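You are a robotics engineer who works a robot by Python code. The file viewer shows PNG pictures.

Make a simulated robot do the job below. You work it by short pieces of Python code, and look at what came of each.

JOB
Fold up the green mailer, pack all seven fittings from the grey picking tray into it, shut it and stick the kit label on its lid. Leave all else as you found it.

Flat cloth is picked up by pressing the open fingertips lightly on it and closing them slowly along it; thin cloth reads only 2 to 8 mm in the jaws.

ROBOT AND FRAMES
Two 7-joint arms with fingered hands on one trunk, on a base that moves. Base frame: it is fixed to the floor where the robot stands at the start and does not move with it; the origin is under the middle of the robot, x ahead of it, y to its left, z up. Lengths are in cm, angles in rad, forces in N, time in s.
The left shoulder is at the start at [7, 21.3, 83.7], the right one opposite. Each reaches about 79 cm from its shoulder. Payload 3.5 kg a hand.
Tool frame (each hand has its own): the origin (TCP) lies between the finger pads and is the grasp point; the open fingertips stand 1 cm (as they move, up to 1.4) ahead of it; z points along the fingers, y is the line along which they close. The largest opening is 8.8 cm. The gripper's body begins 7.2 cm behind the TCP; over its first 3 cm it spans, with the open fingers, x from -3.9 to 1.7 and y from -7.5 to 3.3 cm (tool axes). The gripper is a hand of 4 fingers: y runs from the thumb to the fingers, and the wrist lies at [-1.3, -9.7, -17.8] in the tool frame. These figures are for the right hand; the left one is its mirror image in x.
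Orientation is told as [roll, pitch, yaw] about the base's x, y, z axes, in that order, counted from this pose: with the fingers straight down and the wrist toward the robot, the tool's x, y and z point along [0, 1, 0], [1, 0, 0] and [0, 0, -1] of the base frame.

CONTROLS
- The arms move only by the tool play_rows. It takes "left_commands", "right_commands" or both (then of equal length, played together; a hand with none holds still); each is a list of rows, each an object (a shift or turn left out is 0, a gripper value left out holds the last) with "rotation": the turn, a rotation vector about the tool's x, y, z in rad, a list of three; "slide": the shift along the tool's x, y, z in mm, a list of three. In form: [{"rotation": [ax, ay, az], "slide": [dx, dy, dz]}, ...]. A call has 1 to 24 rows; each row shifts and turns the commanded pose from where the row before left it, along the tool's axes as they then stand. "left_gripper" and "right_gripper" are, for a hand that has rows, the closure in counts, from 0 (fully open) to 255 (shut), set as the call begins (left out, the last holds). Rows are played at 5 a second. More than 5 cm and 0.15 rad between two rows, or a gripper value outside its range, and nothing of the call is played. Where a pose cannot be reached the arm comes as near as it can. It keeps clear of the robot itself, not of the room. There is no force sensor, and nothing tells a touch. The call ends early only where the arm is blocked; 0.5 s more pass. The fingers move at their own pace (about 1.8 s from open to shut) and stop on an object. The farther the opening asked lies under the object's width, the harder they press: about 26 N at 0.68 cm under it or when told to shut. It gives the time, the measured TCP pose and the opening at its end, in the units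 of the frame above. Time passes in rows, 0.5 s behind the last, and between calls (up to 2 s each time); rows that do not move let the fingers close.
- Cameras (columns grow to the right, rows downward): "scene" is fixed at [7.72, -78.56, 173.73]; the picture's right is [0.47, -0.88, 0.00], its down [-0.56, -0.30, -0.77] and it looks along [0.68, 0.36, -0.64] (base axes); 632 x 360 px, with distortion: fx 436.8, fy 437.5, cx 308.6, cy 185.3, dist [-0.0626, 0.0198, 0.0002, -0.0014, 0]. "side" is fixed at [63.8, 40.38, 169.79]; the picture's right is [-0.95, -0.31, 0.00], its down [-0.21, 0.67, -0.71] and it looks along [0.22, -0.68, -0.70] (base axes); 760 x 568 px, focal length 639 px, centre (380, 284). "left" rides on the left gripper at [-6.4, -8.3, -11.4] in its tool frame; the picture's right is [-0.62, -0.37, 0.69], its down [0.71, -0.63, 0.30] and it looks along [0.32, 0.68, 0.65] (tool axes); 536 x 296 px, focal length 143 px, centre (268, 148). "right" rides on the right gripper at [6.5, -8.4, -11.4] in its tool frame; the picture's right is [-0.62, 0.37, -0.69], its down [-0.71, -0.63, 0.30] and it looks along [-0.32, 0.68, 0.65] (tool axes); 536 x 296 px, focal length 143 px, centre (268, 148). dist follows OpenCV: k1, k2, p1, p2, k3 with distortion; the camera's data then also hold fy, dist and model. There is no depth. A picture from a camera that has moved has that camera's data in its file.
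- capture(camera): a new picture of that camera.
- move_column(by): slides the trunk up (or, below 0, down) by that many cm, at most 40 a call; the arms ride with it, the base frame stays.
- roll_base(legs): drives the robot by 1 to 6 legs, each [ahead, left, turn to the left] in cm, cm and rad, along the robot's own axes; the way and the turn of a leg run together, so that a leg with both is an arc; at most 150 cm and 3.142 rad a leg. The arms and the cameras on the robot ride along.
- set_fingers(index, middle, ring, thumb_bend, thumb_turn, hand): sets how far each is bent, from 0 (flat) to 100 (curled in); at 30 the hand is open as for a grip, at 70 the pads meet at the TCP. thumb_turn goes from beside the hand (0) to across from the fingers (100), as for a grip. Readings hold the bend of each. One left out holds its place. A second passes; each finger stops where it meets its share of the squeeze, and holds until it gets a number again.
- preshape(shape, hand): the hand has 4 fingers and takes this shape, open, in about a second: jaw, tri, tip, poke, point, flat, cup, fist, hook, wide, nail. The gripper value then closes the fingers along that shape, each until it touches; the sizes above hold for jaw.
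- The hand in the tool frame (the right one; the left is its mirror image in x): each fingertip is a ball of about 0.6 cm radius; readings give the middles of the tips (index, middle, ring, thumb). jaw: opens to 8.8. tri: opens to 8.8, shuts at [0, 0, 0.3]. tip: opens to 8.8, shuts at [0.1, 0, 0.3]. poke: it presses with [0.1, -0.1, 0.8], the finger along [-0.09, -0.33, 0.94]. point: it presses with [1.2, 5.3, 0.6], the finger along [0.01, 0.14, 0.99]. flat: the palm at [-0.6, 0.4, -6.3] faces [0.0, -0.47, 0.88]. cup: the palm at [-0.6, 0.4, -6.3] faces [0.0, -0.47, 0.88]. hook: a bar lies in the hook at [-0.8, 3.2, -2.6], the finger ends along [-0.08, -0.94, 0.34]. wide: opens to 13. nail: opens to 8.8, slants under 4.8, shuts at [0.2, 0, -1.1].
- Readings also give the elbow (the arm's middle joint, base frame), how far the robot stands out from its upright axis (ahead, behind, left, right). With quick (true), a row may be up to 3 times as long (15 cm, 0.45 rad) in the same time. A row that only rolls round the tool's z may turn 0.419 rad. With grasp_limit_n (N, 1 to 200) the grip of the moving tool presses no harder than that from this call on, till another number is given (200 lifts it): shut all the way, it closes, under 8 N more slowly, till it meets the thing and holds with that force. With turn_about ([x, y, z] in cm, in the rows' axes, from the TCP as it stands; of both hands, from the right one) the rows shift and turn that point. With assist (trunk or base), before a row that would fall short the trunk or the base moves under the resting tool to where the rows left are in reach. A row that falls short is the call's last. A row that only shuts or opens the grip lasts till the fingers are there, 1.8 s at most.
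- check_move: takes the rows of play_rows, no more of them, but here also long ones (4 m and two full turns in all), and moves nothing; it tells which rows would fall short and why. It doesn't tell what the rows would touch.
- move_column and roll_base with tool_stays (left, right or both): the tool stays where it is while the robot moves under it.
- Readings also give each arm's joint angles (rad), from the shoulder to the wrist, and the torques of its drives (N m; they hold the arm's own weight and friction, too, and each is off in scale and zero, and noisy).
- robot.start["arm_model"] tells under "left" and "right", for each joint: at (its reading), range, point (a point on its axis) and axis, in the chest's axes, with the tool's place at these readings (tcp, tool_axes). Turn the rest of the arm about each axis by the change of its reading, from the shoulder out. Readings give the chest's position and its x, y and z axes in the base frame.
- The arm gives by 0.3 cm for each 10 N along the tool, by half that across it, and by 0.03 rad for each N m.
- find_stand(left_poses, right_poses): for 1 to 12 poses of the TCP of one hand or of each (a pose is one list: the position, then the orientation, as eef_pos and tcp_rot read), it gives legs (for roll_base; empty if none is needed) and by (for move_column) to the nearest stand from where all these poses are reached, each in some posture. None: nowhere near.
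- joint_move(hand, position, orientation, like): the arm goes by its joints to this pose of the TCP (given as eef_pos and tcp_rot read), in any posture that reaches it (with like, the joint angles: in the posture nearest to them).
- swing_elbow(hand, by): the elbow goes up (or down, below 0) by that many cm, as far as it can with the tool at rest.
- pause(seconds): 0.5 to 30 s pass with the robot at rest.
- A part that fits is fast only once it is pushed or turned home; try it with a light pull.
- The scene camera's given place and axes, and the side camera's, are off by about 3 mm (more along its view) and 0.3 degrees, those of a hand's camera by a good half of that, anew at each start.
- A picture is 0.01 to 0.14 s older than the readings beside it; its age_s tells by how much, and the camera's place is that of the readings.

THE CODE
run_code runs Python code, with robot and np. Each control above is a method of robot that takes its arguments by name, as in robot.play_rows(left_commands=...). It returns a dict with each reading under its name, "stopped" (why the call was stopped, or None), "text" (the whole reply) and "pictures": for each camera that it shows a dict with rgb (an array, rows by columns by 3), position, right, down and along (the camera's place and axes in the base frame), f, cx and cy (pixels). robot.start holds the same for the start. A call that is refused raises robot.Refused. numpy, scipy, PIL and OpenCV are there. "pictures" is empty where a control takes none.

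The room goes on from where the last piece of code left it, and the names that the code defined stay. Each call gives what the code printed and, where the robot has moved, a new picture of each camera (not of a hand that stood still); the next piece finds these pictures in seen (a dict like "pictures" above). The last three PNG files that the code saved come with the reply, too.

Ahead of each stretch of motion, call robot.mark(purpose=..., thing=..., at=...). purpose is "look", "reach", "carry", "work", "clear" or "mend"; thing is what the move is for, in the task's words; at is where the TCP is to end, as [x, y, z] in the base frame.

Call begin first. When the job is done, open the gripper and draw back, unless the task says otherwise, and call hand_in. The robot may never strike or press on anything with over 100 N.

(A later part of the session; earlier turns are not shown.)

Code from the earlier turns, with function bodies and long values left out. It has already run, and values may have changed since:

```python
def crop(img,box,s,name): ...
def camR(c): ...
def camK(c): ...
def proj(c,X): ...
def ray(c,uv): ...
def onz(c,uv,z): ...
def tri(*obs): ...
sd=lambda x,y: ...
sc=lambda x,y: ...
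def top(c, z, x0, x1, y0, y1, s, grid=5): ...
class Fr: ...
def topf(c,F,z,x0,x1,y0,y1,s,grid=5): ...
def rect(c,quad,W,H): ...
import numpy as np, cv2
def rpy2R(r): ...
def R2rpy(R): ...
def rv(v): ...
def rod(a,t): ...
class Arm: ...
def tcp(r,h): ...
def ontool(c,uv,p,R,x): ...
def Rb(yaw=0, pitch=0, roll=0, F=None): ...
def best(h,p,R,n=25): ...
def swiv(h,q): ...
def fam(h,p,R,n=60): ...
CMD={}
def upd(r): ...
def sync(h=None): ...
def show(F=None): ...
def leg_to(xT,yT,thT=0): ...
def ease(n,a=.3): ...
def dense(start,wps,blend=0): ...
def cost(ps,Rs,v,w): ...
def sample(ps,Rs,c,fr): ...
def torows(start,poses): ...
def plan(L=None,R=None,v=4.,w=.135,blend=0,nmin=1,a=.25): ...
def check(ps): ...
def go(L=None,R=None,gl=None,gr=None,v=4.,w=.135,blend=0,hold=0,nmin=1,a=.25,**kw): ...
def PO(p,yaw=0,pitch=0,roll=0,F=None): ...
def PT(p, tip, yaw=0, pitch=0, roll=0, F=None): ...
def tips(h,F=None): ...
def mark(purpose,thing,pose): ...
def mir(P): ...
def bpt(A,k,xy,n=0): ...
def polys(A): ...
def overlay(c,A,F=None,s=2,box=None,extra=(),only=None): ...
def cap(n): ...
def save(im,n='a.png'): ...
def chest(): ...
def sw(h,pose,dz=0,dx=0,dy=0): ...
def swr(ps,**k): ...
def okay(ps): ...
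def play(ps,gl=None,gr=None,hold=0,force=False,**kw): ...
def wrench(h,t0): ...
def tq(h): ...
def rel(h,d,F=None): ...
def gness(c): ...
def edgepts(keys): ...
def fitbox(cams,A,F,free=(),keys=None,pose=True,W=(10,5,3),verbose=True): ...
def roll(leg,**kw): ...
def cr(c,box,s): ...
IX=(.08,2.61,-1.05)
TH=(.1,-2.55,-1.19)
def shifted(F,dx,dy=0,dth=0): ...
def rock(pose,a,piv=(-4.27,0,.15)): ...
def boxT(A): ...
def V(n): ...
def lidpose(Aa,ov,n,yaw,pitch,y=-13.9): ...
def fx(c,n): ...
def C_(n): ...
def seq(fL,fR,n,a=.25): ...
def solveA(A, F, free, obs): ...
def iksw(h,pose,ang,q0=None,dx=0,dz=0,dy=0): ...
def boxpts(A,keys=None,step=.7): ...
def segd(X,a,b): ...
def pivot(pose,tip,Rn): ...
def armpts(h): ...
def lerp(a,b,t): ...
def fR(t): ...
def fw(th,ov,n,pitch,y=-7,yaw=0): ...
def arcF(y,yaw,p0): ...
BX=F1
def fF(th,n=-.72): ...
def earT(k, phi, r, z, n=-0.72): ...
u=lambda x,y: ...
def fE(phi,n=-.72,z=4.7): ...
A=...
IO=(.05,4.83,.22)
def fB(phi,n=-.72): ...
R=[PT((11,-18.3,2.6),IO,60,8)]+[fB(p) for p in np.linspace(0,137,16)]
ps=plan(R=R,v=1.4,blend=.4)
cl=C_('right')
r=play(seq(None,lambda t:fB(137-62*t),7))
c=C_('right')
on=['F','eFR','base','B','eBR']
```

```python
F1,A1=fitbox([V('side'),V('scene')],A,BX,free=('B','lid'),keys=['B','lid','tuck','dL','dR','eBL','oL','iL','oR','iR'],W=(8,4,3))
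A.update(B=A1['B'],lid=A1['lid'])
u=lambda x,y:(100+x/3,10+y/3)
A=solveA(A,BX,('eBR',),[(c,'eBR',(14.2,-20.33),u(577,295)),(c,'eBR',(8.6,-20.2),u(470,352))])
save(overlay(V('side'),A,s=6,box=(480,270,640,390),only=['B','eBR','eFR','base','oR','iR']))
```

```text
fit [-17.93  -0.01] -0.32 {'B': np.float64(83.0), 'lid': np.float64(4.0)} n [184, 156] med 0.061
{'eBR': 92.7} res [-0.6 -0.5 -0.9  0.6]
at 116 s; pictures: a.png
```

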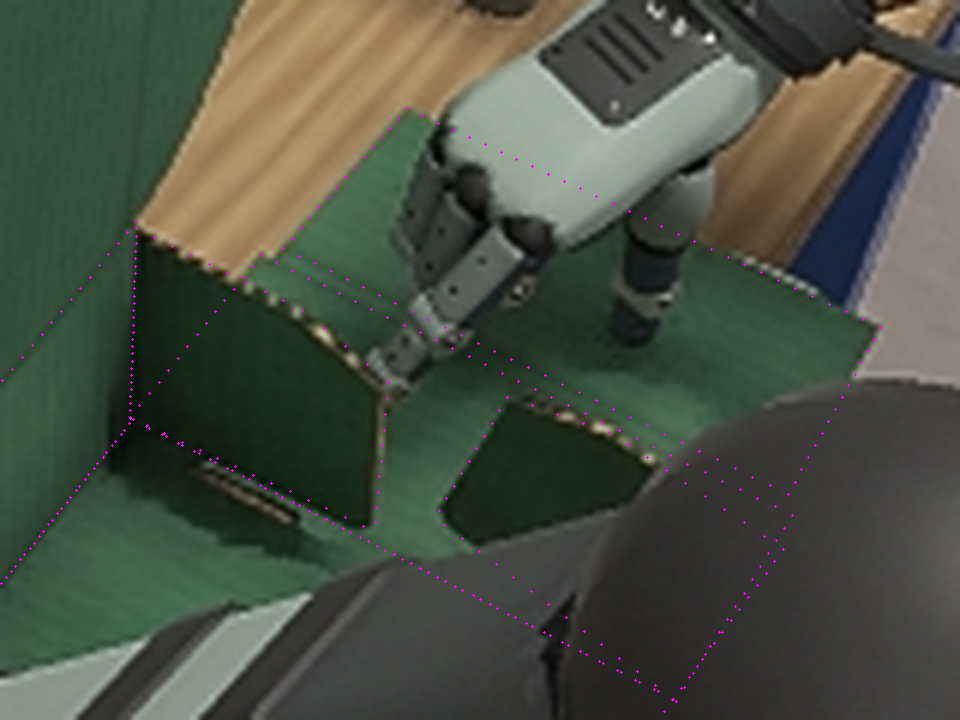

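```python
def sideT(sd,al,be,d,x,n):
    sg=1 if sd=='L' else -1; A2={'o'+sd:al,'s'+sd:be/2,'i'+sd:be/2}; return bpt(A2,'i'+sd,(x,sg*(21.4+d)),n)
def fS(al,be,ov,n=-.72,x=-6.3,pitch=None):
    return PT(sideT('R',al,be,7.63-ov,x,n),TH,90,max(5,23-al*.4) if pitch is None else pitch)
def arcS(): return [fS(a,min(.85*a,34),.85+.65*min(1,a/40),x=-6.3+2.5*max(0,a-30)/60) for a in np.linspace(0,90,19)]+[fS(90,b,1.5,x=-3.8) for b in(42,50,58)]
R=[rel('right',(-1,-2.5,1.5)),PT((-6,-30.5,3.2),TH,85,18),fS(0,0,-1.9,1.2),fS(0,0,-1.9,-.9)]
ps=plan(R=R,v=2.2,blend=.8); print(len(ps['right']),okay(ps),swr(ps),okay(plan(R=R+arcS())))
mark('reach','green mailer right side wall',R[-1])
r=play(ps,gr=140); show(BX); print(tips('right')[[0,3]])
save(overlay(C_('right'),A,s=4,box=(130,60,380,280),only=['oR','iR'],extra=tips('right')))
```

```text
9 (True, 'every row is in reach') {'right': (np.float64(46.0), np.float64(53.7))} (True, 'every row is in reach')
l [-0.41  4.05 -0.22] rpy [  0.6  -0.3 -90.6] w 12.98  err [ 0.19 -0.34  1.03] [-2.8 -0.6 -0.2] q [ 1.65 -0.09 -0.05  1.13 -0.76 -0.35 -1.17]
r [ -6.35 -28.11  -0.98] rpy [  0.1 -23.3  90. ] w 3.98  err [-0.15  0.   -0.18] [0.3 0.1 0. ] q [ 1.3   0.84  0.65  1.01 -0.6  -1.1  -1.88]
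 base [-69.78  -0.34] 0.9 chest 40.5 stopped None t 120.7
[[ -6.43 -26.22   0.99]
 [ -6.32 -31.04  -0.98]]
at 121 s; pictures: scene, right, side, a.png
```

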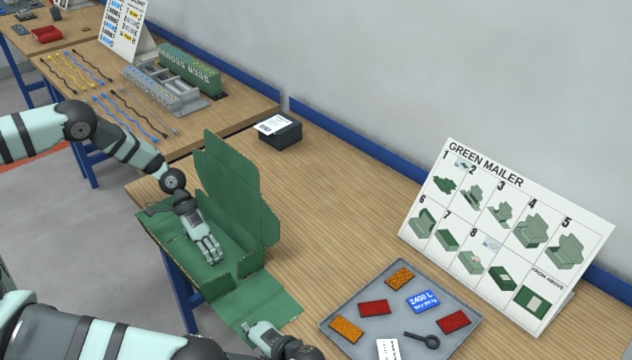

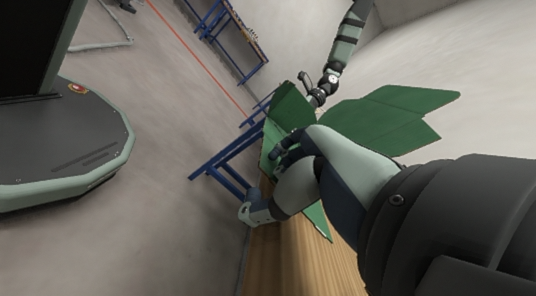

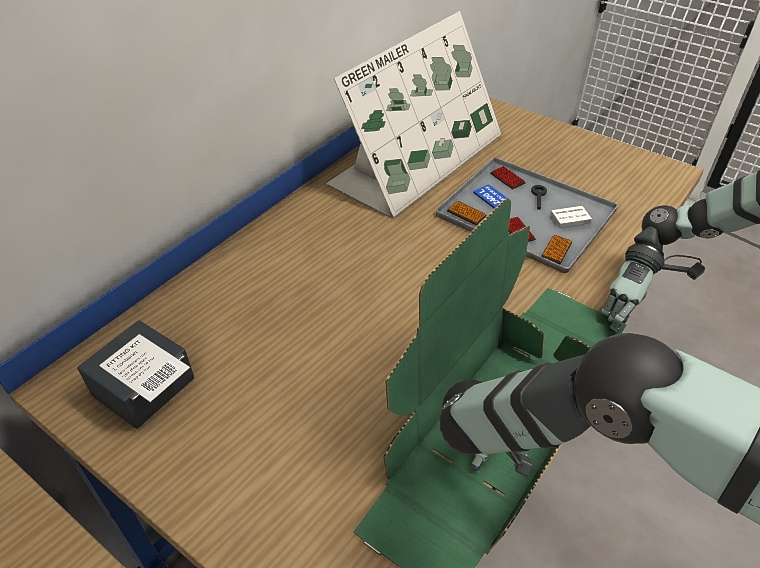

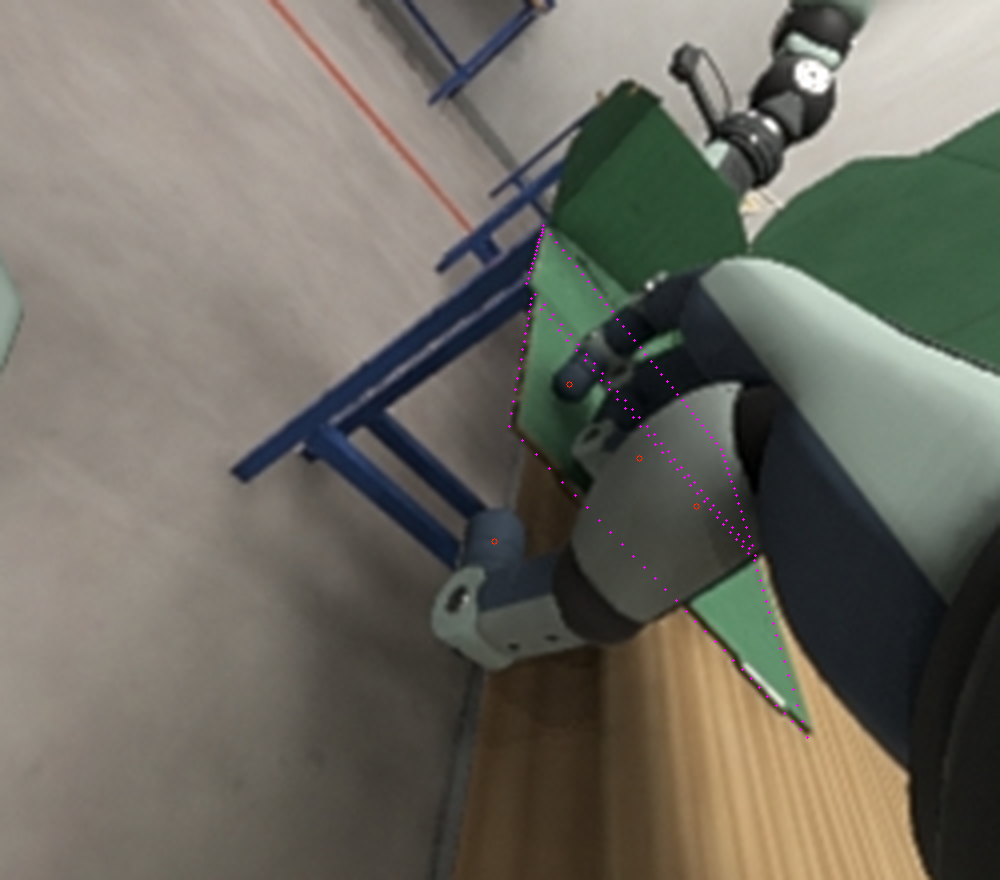

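```python
sync('right')
arc=arcS()
mark('work','green mailer right side wall',arc[-1])
r=go(R=[fS(0,0,.85,-.9)]+arc[1:10],v=1.5); show(BX); print(tips('right')[3],tips('left')[:,2])
A.update(oR=45,sR=17,iR=17); cs=[C_(n) for n in('side','right','left')]
save(np.hstack([overlay(cs[0],A,s=4,box=(480,230,680,400),only=['oR','iR','sR']),overlay(cs[1],A,s=3,box=(120,50,380,276.67),only=['oR','iR','sR'])]))
```

```text
l [-0.41  4.02 -0.22] rpy [  0.6  -0.3 -90.7] w 12.98  err [ 0.18 -0.36  1.03] [-2.8 -0.6 -0.3] q [ 1.64 -0.09 -0.05  1.11 -0.76 -0.35 -1.18]
r [ -5.65 -18.03  11.42] rpy [-0.1 -5.1 89.8] w 4.18  err [-0.07 -0.08  0.09] [ 0.1 -0.1 -0.2] q [ 2.09  0.64  0.28  1.74 -0.16 -0.58 -1.83]
 base [-69.78  -0.34] 0.9 chest 40.9 stopped None t 124.0
[ -5.77 -20.73  12.37] [1.13 0.9  1.3  1.05]
at 124 s; pictures: scene, right, side, a.png
```

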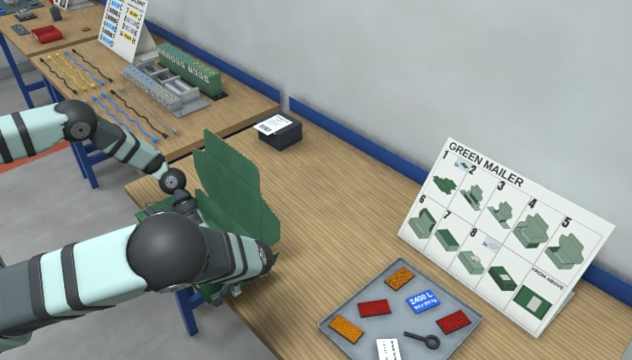

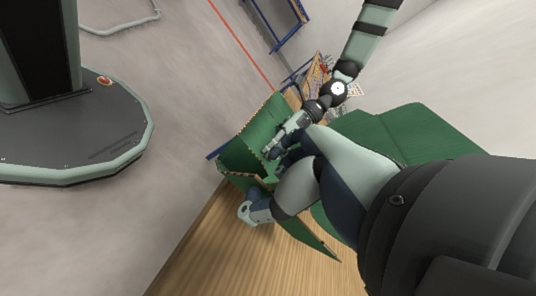

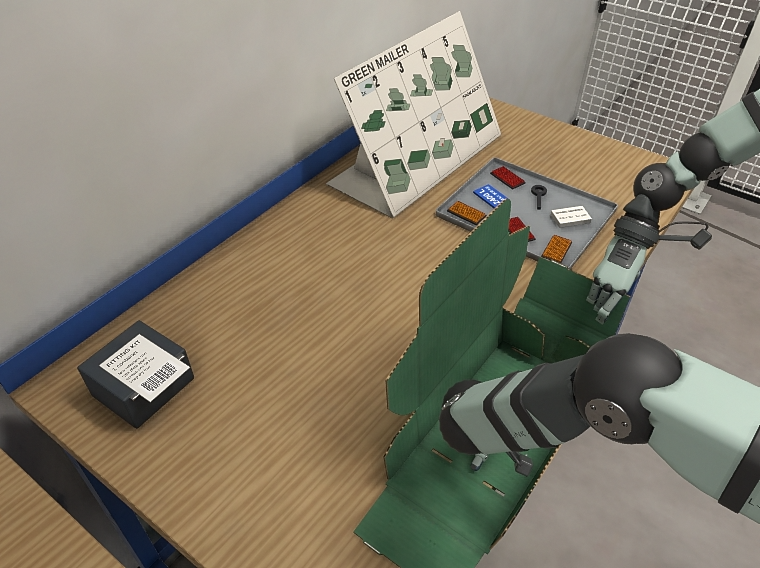

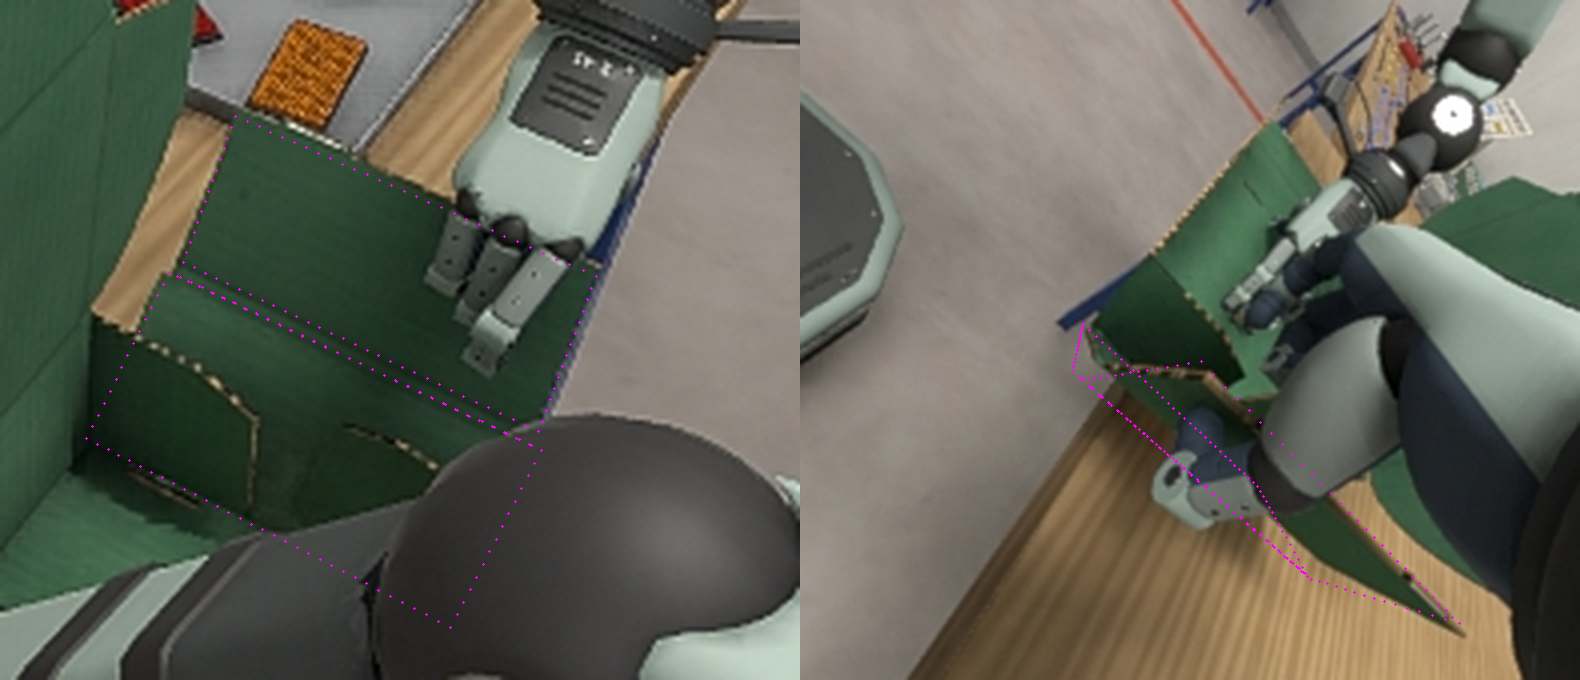

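```python
r=go(R=arc[10:],v=1.6,hold=2); show(BX); print(tips('right')[3],tips('left')[:,2])
A.update(oR=90,sR=29,iR=29); cs=[C_(n) for n in('side','right','left')]
save(np.hstack([overlay(cs[0],A,s=4,box=(470,230,670,400),only=['oR','iR','sR']),overlay(cs[1],A,s=3,box=(120,50,380,276.67),only=['oR','iR','sR'])]))
```

```text
l [-0.41  4.07 -0.21] rpy [  0.6  -0.3 -90.7] w 12.95  err [ 0.19 -0.32  1.04] [-2.8 -0.6 -0.3] q [ 1.64 -0.09 -0.05  1.11 -0.76 -0.35 -1.18]
r [-3.6  -4.99 11.78] rpy [-0.1 -5.1 89.8] w 4.11  err [0.1  0.02 0.15] [ 0.1 -0.1 -0.2] q [ 1.98  0.36  0.5   1.67 -0.15 -0.43 -1.59]
 base [-69.78  -0.34] 0.9 chest 40.9 stopped None t 126.8
[-3.82 -7.65 12.7 ] [1.14 0.91 1.31 1.06]
at 127 s; pictures: scene, right, side, a.png
```

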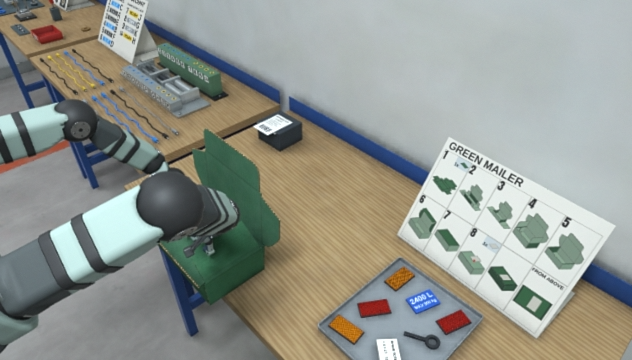

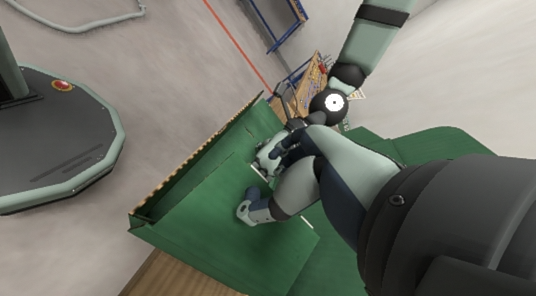

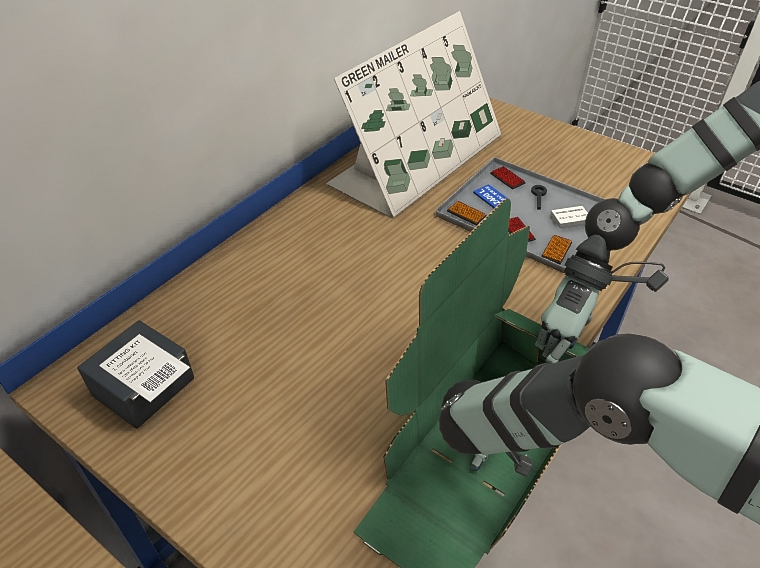

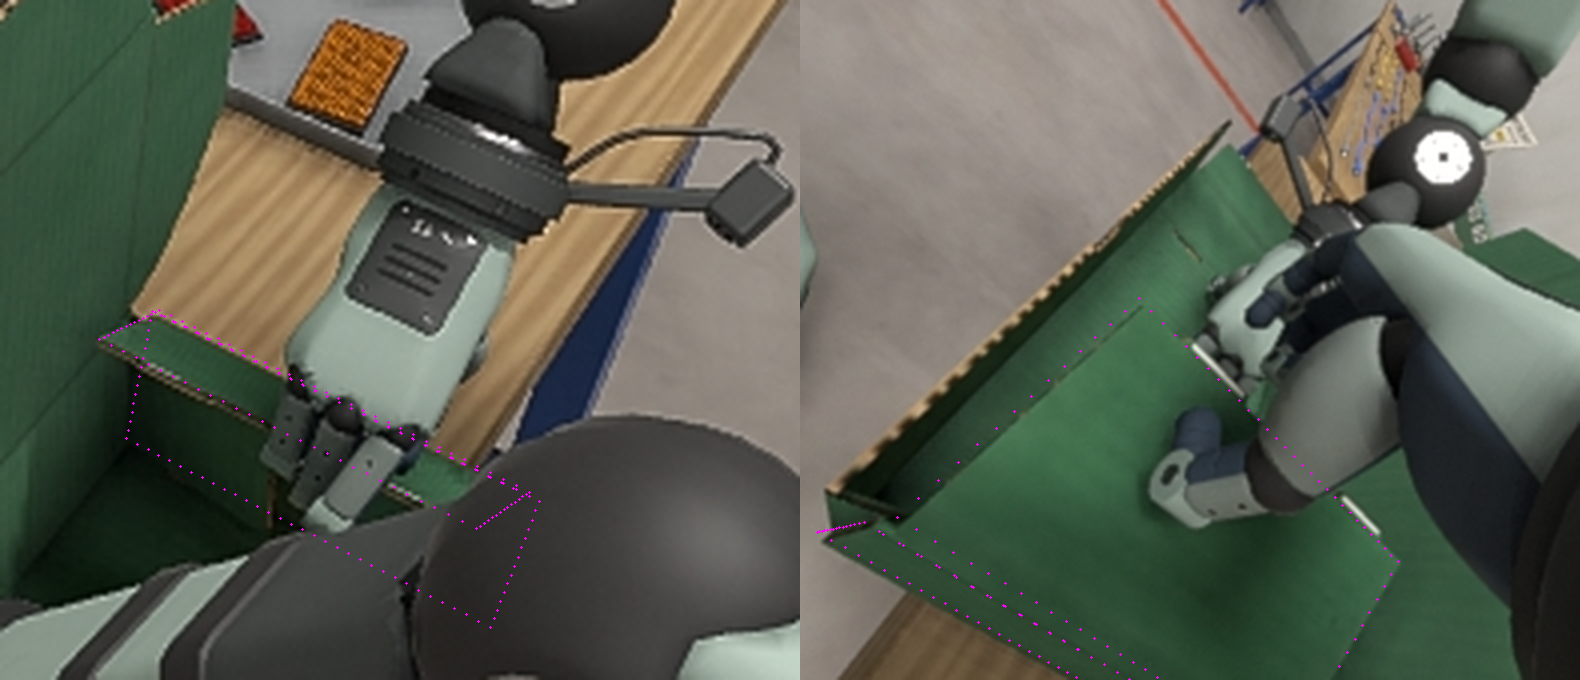

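```python
R=[fS(90-40*t,58-40*t,1.5-.6*t,-.72-.3*t,x=-3.8+2*t,pitch=5+5*t) for t in np.linspace(.1,1,10)]
mark('work','green mailer right side wall',R[-1])
r=go(R=R,v=2.2); print(tips('right')[[0,3]])
A.update(oR=54,sR=10,iR=10); cs=[C_(n) for n in('side','right','left')]
save(np.hstack([overlay(cs[0],A,s=4,box=(480,230,680,400),only=['oR','iR','sR']),overlay(cs[1],A,s=3,box=(120,50,380,276.67),only=['oR','iR','sR'])]))
```

```text
[[ -1.64 -16.62  13.68]
 [ -1.64 -21.89  12.6 ]]
at 129 s; pictures: scene, right, side, a.png
```

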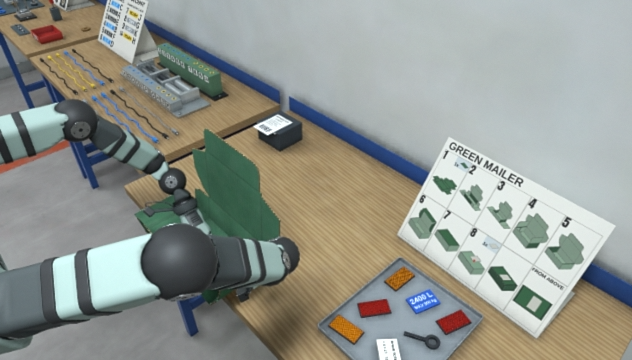

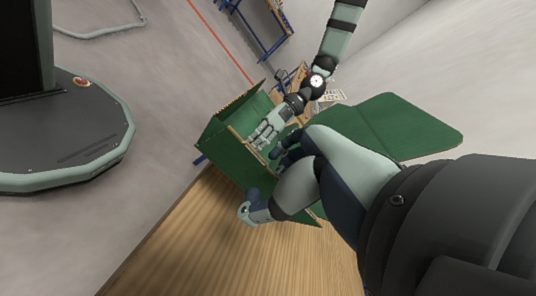

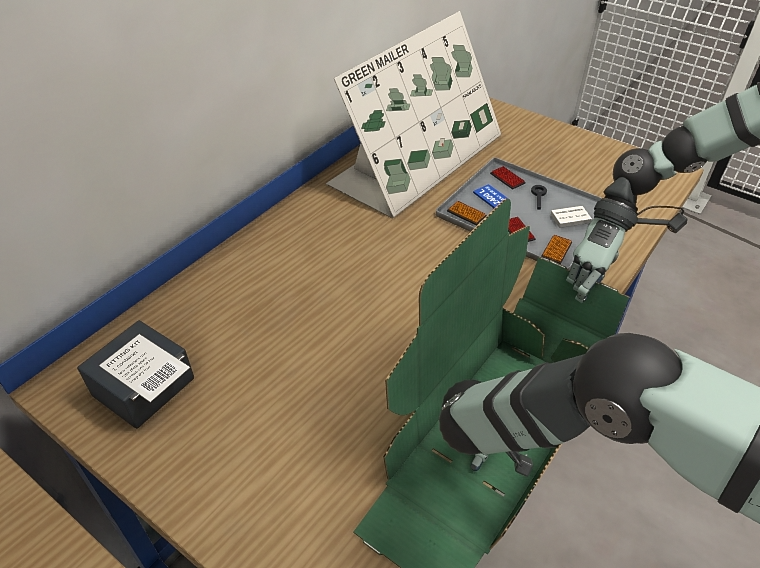

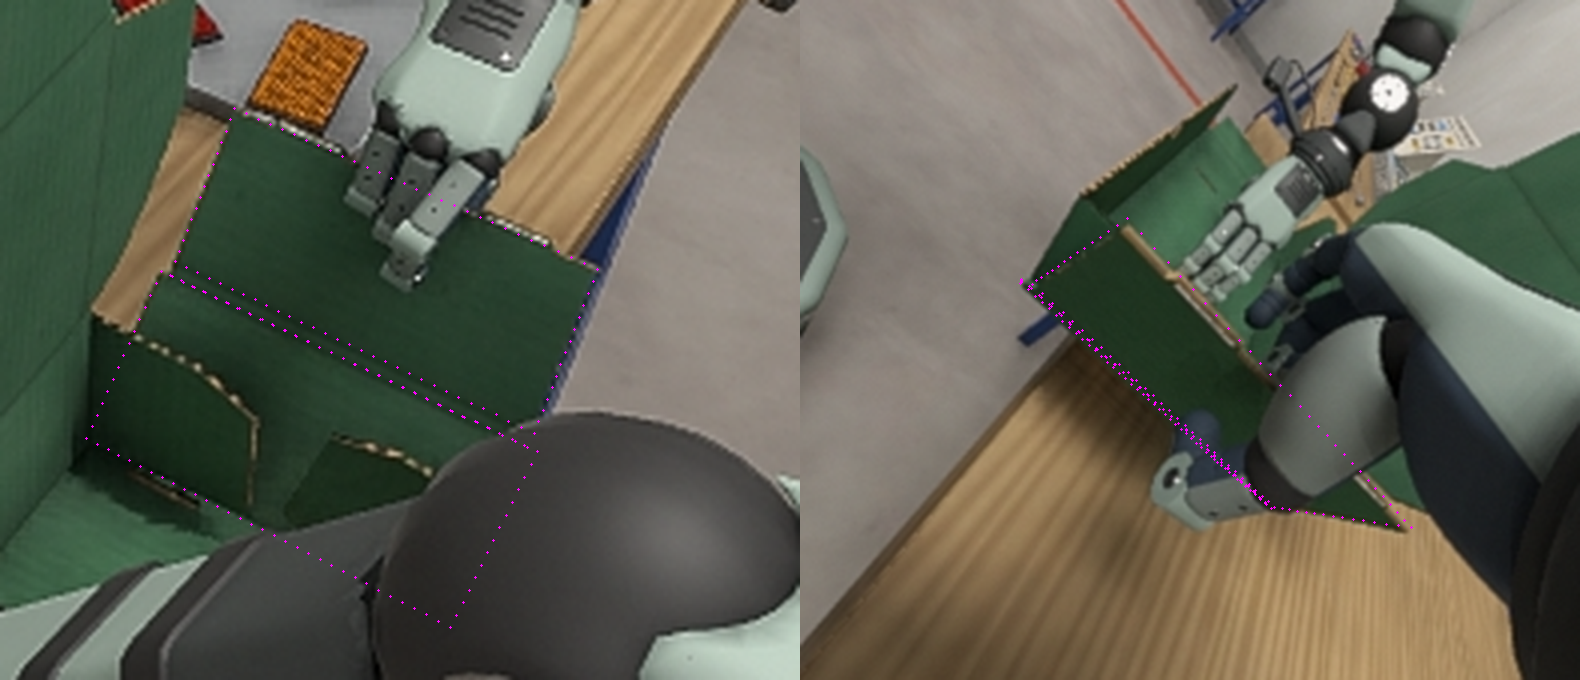

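```python
def jawtips(w): return np.array([-.9,w/2+.6,.6]),np.array([0,-w/2-.6,.55])
def fJ(al,be,d,pitch,w=6,n=-.75,sd='R'):
    t=jawtips(w)[0]*([1,1,1] if sd=='R' else [-1,1,1]); return PT(sideT(sd,al,be,d,0,n),t,90 if sd=='R' else -90,pitch)
mark('reach','green mailer right side wall',fJ(53,20,5.5,45,n=-2))
r=go(R=[rel('right',(0,0,3.2)),PT((-1,-24,16.5),IX,90,25)],v=2.2,blend=.8)
r=upd(robot.preshape(shape='jaw',hand='right')); sync('right')
keysA=[(53,20,45),(62,28,42),(72,36,38),(82,40,34),(90,45,30),(90,58,27),(90,70,25),(90,80,23),(90,90,21)]
R=[fJ(53,20,5.5,45,n=-2.6)]
for al,be,p in keysA:
    g=fJ(al,be,5.5,p); R.append(g); th=BX.l(g[0]+g[1]@jawtips(6)[1]); print(al,be,'thumb s,z',round(th[1]+12.78,2),round(th[2],2))
ps=plan(R=R[:1],v=2.2); print(okay(ps),okay(plan(R=R)))
r=play(ps,gr=81,hold=1); print(r['right_fingertips'],r['right_grip_width'],tips('right'))
```

```text
53 20 thumb s,z -12.54 7.13
62 28 thumb s,z -10.03 8.59
72 36 thumb s,z -7.18 9.5
82 40 thumb s,z -4.69 9.81
90 45 thumb s,z -2.65 9.63
90 58 thumb s,z -1.86 9.06
90 70 thumb s,z -1.26 8.29
90 80 thumb s,z -0.94 7.59
90 90 thumb s,z -0.78 6.85
(True, 'every row is in reach') (True, 'every row is in reach')
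[[0.39, 3.45, 0.29], [-0.9, 3.65, 0.35], [-2.29, 3.58, 0.04], [-0.09, -3.65, 0.31]] 6.0 [[ -1.2  -22.47  11.75]
 [  0.09 -22.28  11.85]
 [  1.48 -22.55  12.02]
 [ -0.71 -27.47   6.71]]
at 134 s; pictures: scene, right, side
```

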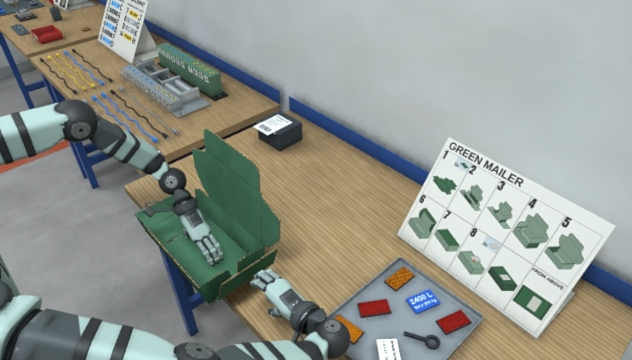

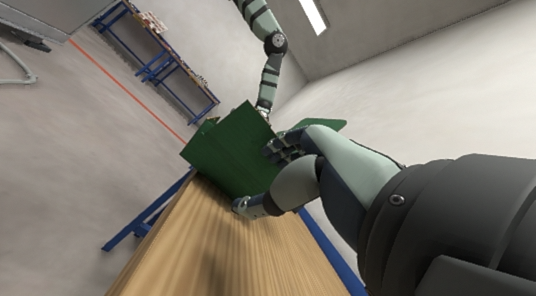

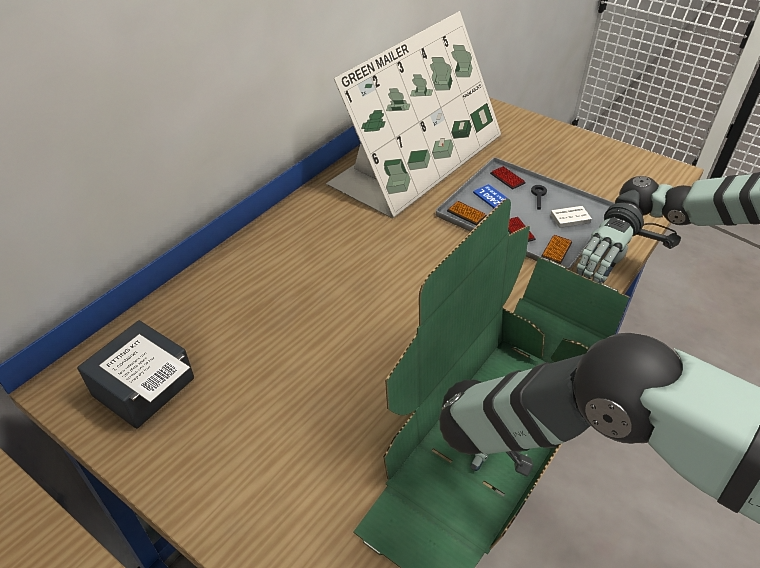

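```python
def jawtips(w): return np.array([-.9,w/2+.63,.33]),np.array([-.05,-w/2-.65,.31])
sync('right')
R=[fJ(al,be,5.5,p) for al,be,p in keysA[:-1]]+[fJ(90,90,5.5,22)]
mark('work','green mailer right side wall',R[-1])
r=go(R=R,v=1.7,blend=.5); show(BX); print(tips('right'),r['right_fingertips'])
A.update(oR=90,sR=45,iR=45); cs=[C_(n) for n in('side','right','left')]
save(np.hstack([overlay(cs[2],A,s=4,box=(190,0,390,170),only=['oR','iR','sR']),overlay(cs[1],A,s=3,box=(120,50,380,276.67),only=['oR','iR','sR'])]))
```

```text
l [-0.43  4.08 -0.24] rpy [  0.6  -0.2 -90.7] w 12.97  err [ 0.17 -0.3   1.01] [-2.7 -0.6 -0.3] q [ 1.68 -0.1  -0.05  1.16 -0.76 -0.34 -1.17]
r [ -0.81 -10.32   8.37] rpy [  0.1 -21.8  89.9] w 6.09  err [ 0.09 -0.01  0.04] [-0.2  0.1 -0.1] q [ 1.7   0.62  0.63  1.42 -0.32 -0.71 -1.76]
 base [-69.78  -0.34] 0.9 chest 39.7 stopped None t 136.7
[[ -1.34  -6.93   9.43]
 [  0.11  -6.8    9.32]
 [  1.48  -6.98   9.66]
 [ -0.73 -13.59   6.73]] [[0.53, 3.54, 0.27], [-0.92, 3.62, 0.42], [-2.29, 3.58, 0.04], [-0.09, -3.65, 0.31]]
at 137 s; pictures: scene, right, side, a.png
```

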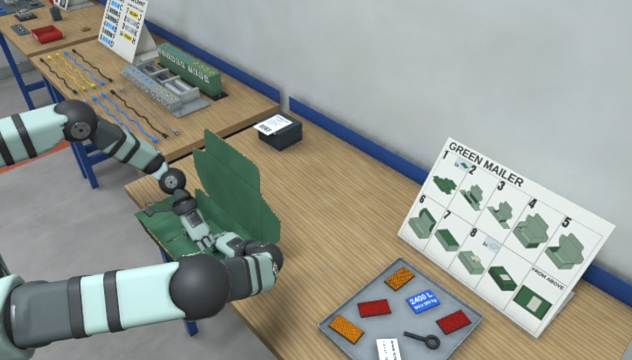

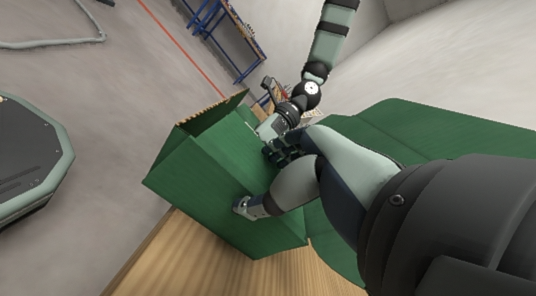

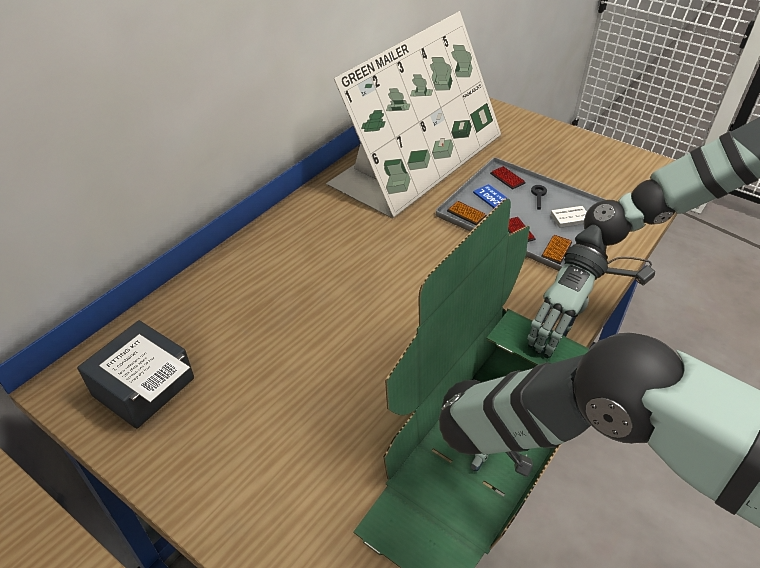

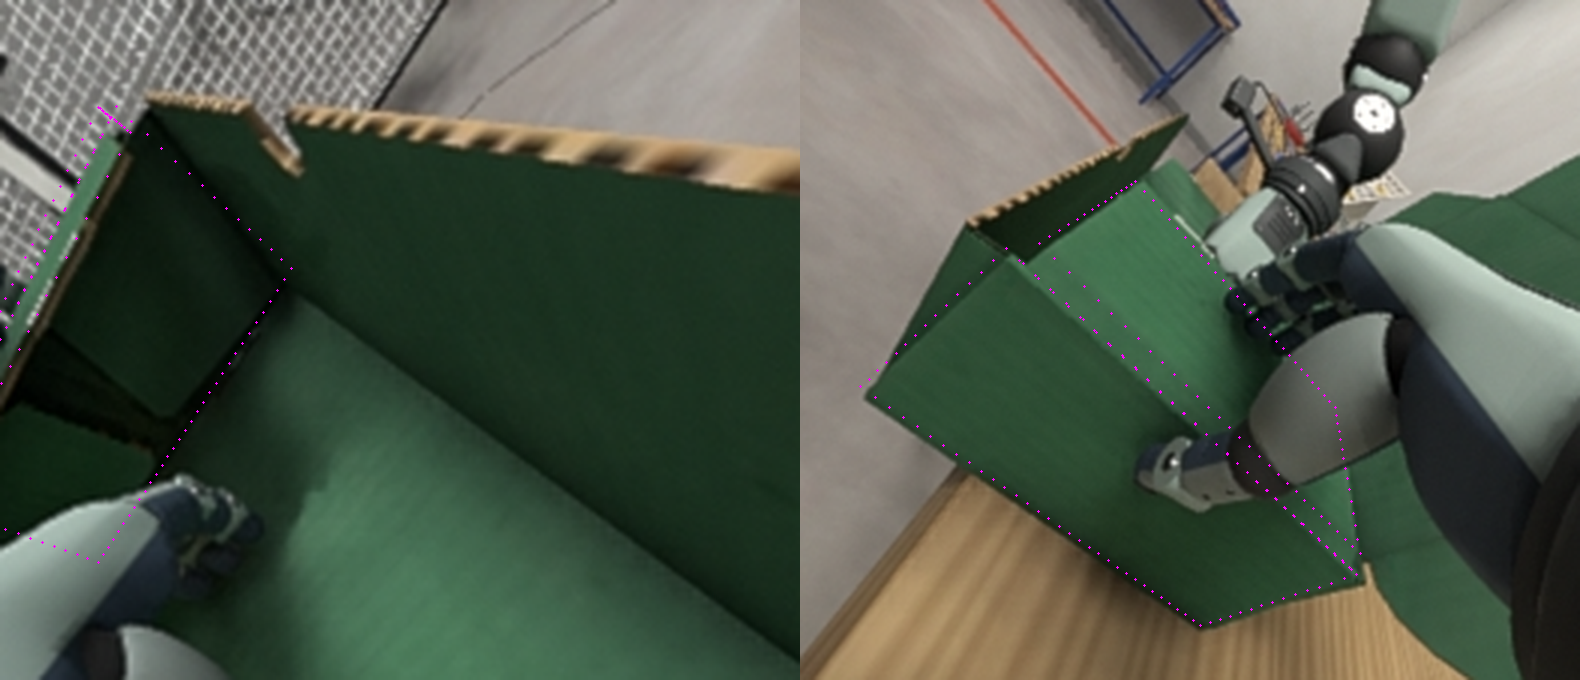

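```python
def sideT2(sd,be,d,x,n):
    sg=1 if sd=='L' else -1; s1=min(90,be*.8); return bpt({'o'+sd:90,'s'+sd:s1,'i'+sd:be-s1},'i'+sd,(x,sg*(21.4+d)),n)
def fK(be,d,w,sd='R',sign=1,sT=-.75):
    sg=1 if sd=='L' else -1; tp=sideT2(sd,be,d,0,-.75); s=12.78-sg*tp[1]; f,t=jawtips(w)
    p=sign*np.degrees(np.arccos(min(1,(s-sT)/(f[1]-t[1])))); g=PT(tp,f*[-sg,1,1],-90*sg,p); th=BX.l(g[0]+g[1]@t)
    print('be',be,'tip s,z',round(s,2),round(tp[2],2),'pitch',round(p,1),'thumb s,z',round(12.78-sg*th[1],2),round(th[2],2)); return g
R=[fK(100,5.5,6),fK(110,5.7,6),fK(120,6.2,6),fK(128,6.7,6)]
mark('work','green mailer right side wall',R[-1])
r=go(R=R,v=1.0,w=.09); show(BX); print(tips('right'),r['right_fingertips'])
A.update(oR=90,sR=90,iR=38); cs=[C_(n) for n in('side','right','left')]
save(np.hstack([overlay(cs[2],A,s=4,box=(190,0,390,170),only=['oR','iR','sR']),overlay(cs[1],A,s=3,box=(120,50,380,276.67),only=['oR','iR','sR'])]))
```

```text
be 100 tip s,z 6.19 8.07 pitch 17.7 thumb s,z -0.76 5.88
be 110 tip s,z 6.26 6.95 pitch 15.6 thumb s,z -0.76 5.01
be 120 tip s,z 6.39 5.72 pitch 11.1 thumb s,z -0.75 4.34
be 128 tip s,z 6.39 4.64 pitch 11.2 thumb s,z -0.75 3.24
l [-0.57  4.08 -0.22] rpy [  0.6  -0.2 -90.6] w 12.96  err [ 0.03 -0.31  1.03] [-2.7 -0.6 -0.2] q [ 1.68 -0.1  -0.05  1.16 -0.76 -0.34 -1.17]
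r [-0.94 -9.93  4.45] rpy [ -0.1 -11.2  89.8] w 6.04  err [-0.04  0.09  0.2 ] [-0.  -0.1 -0.2] q [ 1.72  0.49  0.55  1.41 -0.22 -0.6  -1.76]
 base [-69.79  -0.33] 0.9 chest 39.8 stopped None t 138.4
[[ -1.46  -6.4    4.87]
 [ -0.05  -6.33   4.83]
 [  1.36  -6.42   5.11]
 [ -0.95 -13.65   3.49]] [[0.53, 3.54, 0.27], [-0.88, 3.61, 0.33], [-2.29, 3.58, 0.04], [0.0, -3.84, 0.22]]
at 138 s; pictures: scene, right, side, a.png
```

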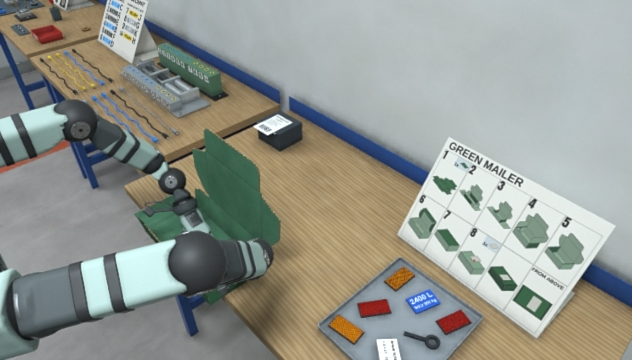

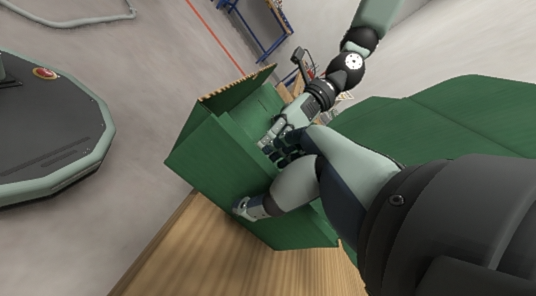

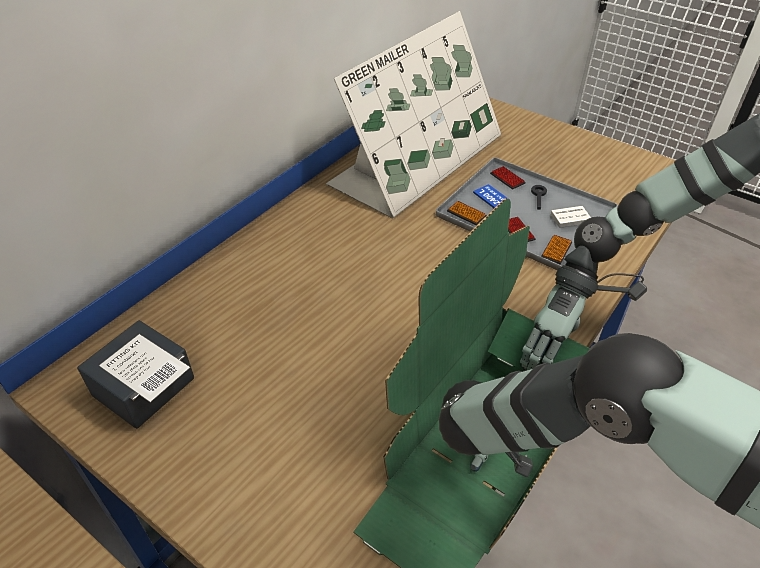

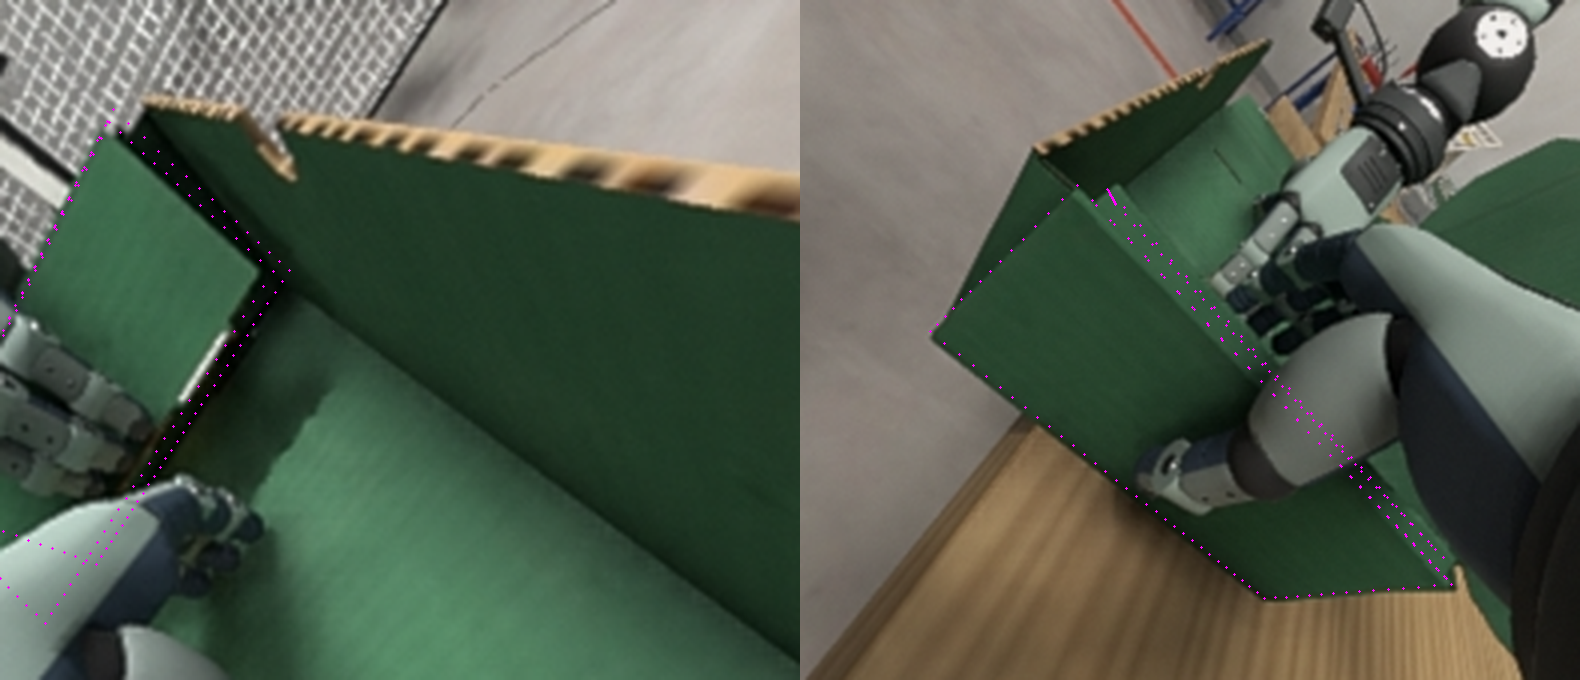

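```python
def sq(s,z,p,sd='R'):
    sg=1 if sd=='L' else -1; return PO((-.9,sg*(12.78-s),z),-90*sg,p)
mark('work','green mailer right side wall',sq(.33,3.0,0))
p0_=CMD['right']; g=sq(1.55,3.3,5)
r=play({'right':[lerp(p0_,g,t) for t in(.45,.8,1)]},gr=157); print(tips('right')[[1,3]],r['right_grip_width'])
p0_=CMD['right']; g=sq(.33,2.95,0)
r=play({'right':[lerp(p0_,g,t) for t in(.45,.8,1)]},gr=255,hold=3); show(BX); print(tips('right'),r['right_fingertips'])
A.update(oR=90,sR=90,iR=90); cs=[C_(n) for n in('side','right','left')]
save(np.hstack([overlay(cs[2],None,s=5,box=(190,0,350,140)),overlay(cs[1],A,s=3,box=(120,50,380,283.33),only=['oR','iR','sR'])]))
```

```text
[[ -0.07  -7.12   4.09]
 [ -1.   -13.58   3.58]] 5.28
l [-0.61  4.04 -0.23] rpy [  0.7  -0.2 -90.4] w 12.97  err [-0.01 -0.34  1.02] [-2.7 -0.7 -0.1] q [ 1.68 -0.1  -0.05  1.15 -0.76 -0.35 -1.17]
r [ -0.95 -11.42   3.98] rpy [-0.8 -1.3 90.6] w 5.55  err [-0.05  1.03  1.03] [ 1.3 -0.8  0.6] q [ 1.8   0.41  0.47  1.44 -0.12 -0.54 -1.76]
 base [-69.78  -0.33] 0.9 chest 39.8 stopped None t 141.0
[[ -1.41  -7.41   3.82]
 [ -0.07  -7.41   3.86]
 [  1.34  -7.58   4.06]
 [ -0.92 -14.26   3.72]] [[0.42, 4.01, 0.25], [-0.92, 4.0, 0.22], [-2.33, 3.82, 0.04], [0.0, -2.84, 0.19]]
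Traceback (most recent call last):
  File "code64", line 10, in <module>
    save(np.hstack([overlay(cs[2],None,s=5,box=(190,0,350,140)),overlay(cs[1],A,s=3,box=(120,50,380,283.33),only=['oR','iR','sR'])]))
         ~~~~~~~~~^^^^^^^^^^^^^^^^^^^^^^^^^^^^^^^^^^^^^^^^^^^^^^^^^^^^^^^^^^^^^^^^^^^^^^^^^^^^^^^^^^^^^^^^^^^^^^^^^^^^^^^^^^^^^^^^^^
ValueError: all the input array dimensions except for the concatenation axis must match exactly, but along dimension 0, the array at index 0 has size 700 and the array at index 1 has size 699
at 142 s; pictures: scene, right, side
```

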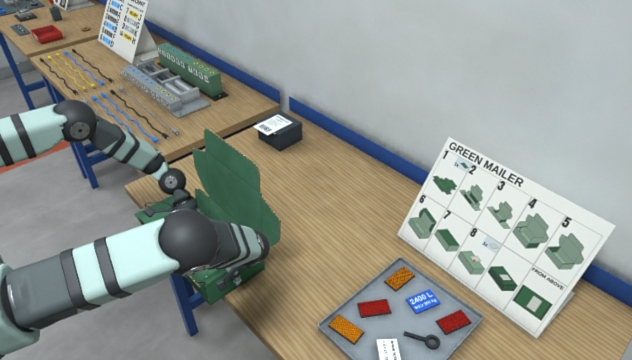

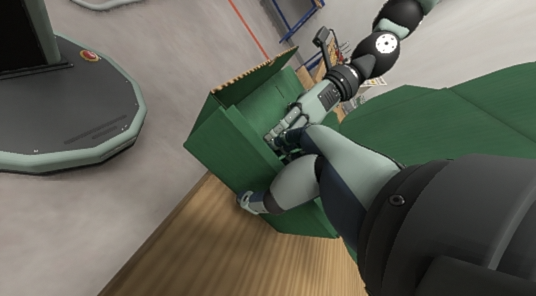

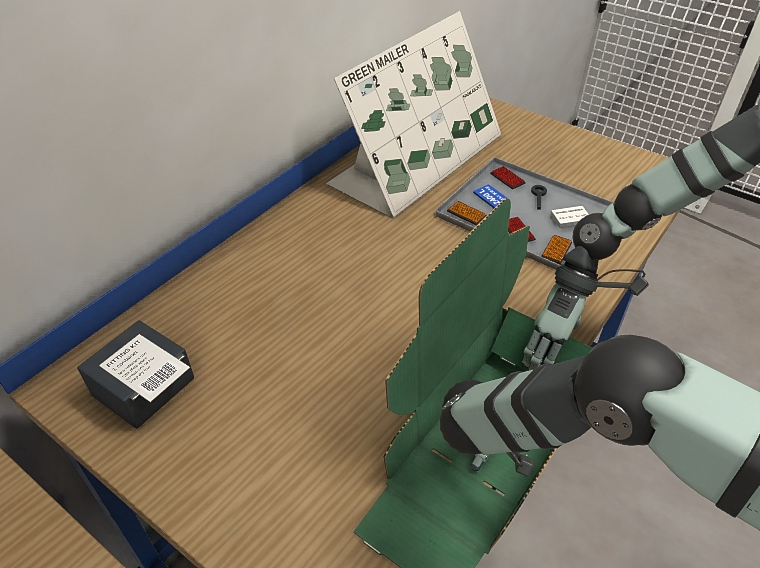

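```python
def hs(*ims):
    H=max(i.shape[0] for i in ims); return np.hstack([np.pad(i,((0,H-i.shape[0]),(0,0),(0,0))) for i in ims])
def br(im,g=.6): return (255*(im/255.)**g).astype(np.uint8)
print(tq('right'),wrench('right',np.array(tq('right'))*0))
save(hs(br(cr(cs[2],(190,0,330,140),5)),cr(cs[1],(170,50,350,250),3.5)),'a.png')
save(hs(br(cr(cs[0],(470,280,620,390),6),.7),br(cr(V('scene'),(170,220,290,320),6),.7)),'b.png')
```

```text
[ 8.23  3.82 -5.44 -3.45  3.99  0.82 -0.12] [ -1.35  21.92 -11.06]
at 142 s; pictures: a.png, b.png
```

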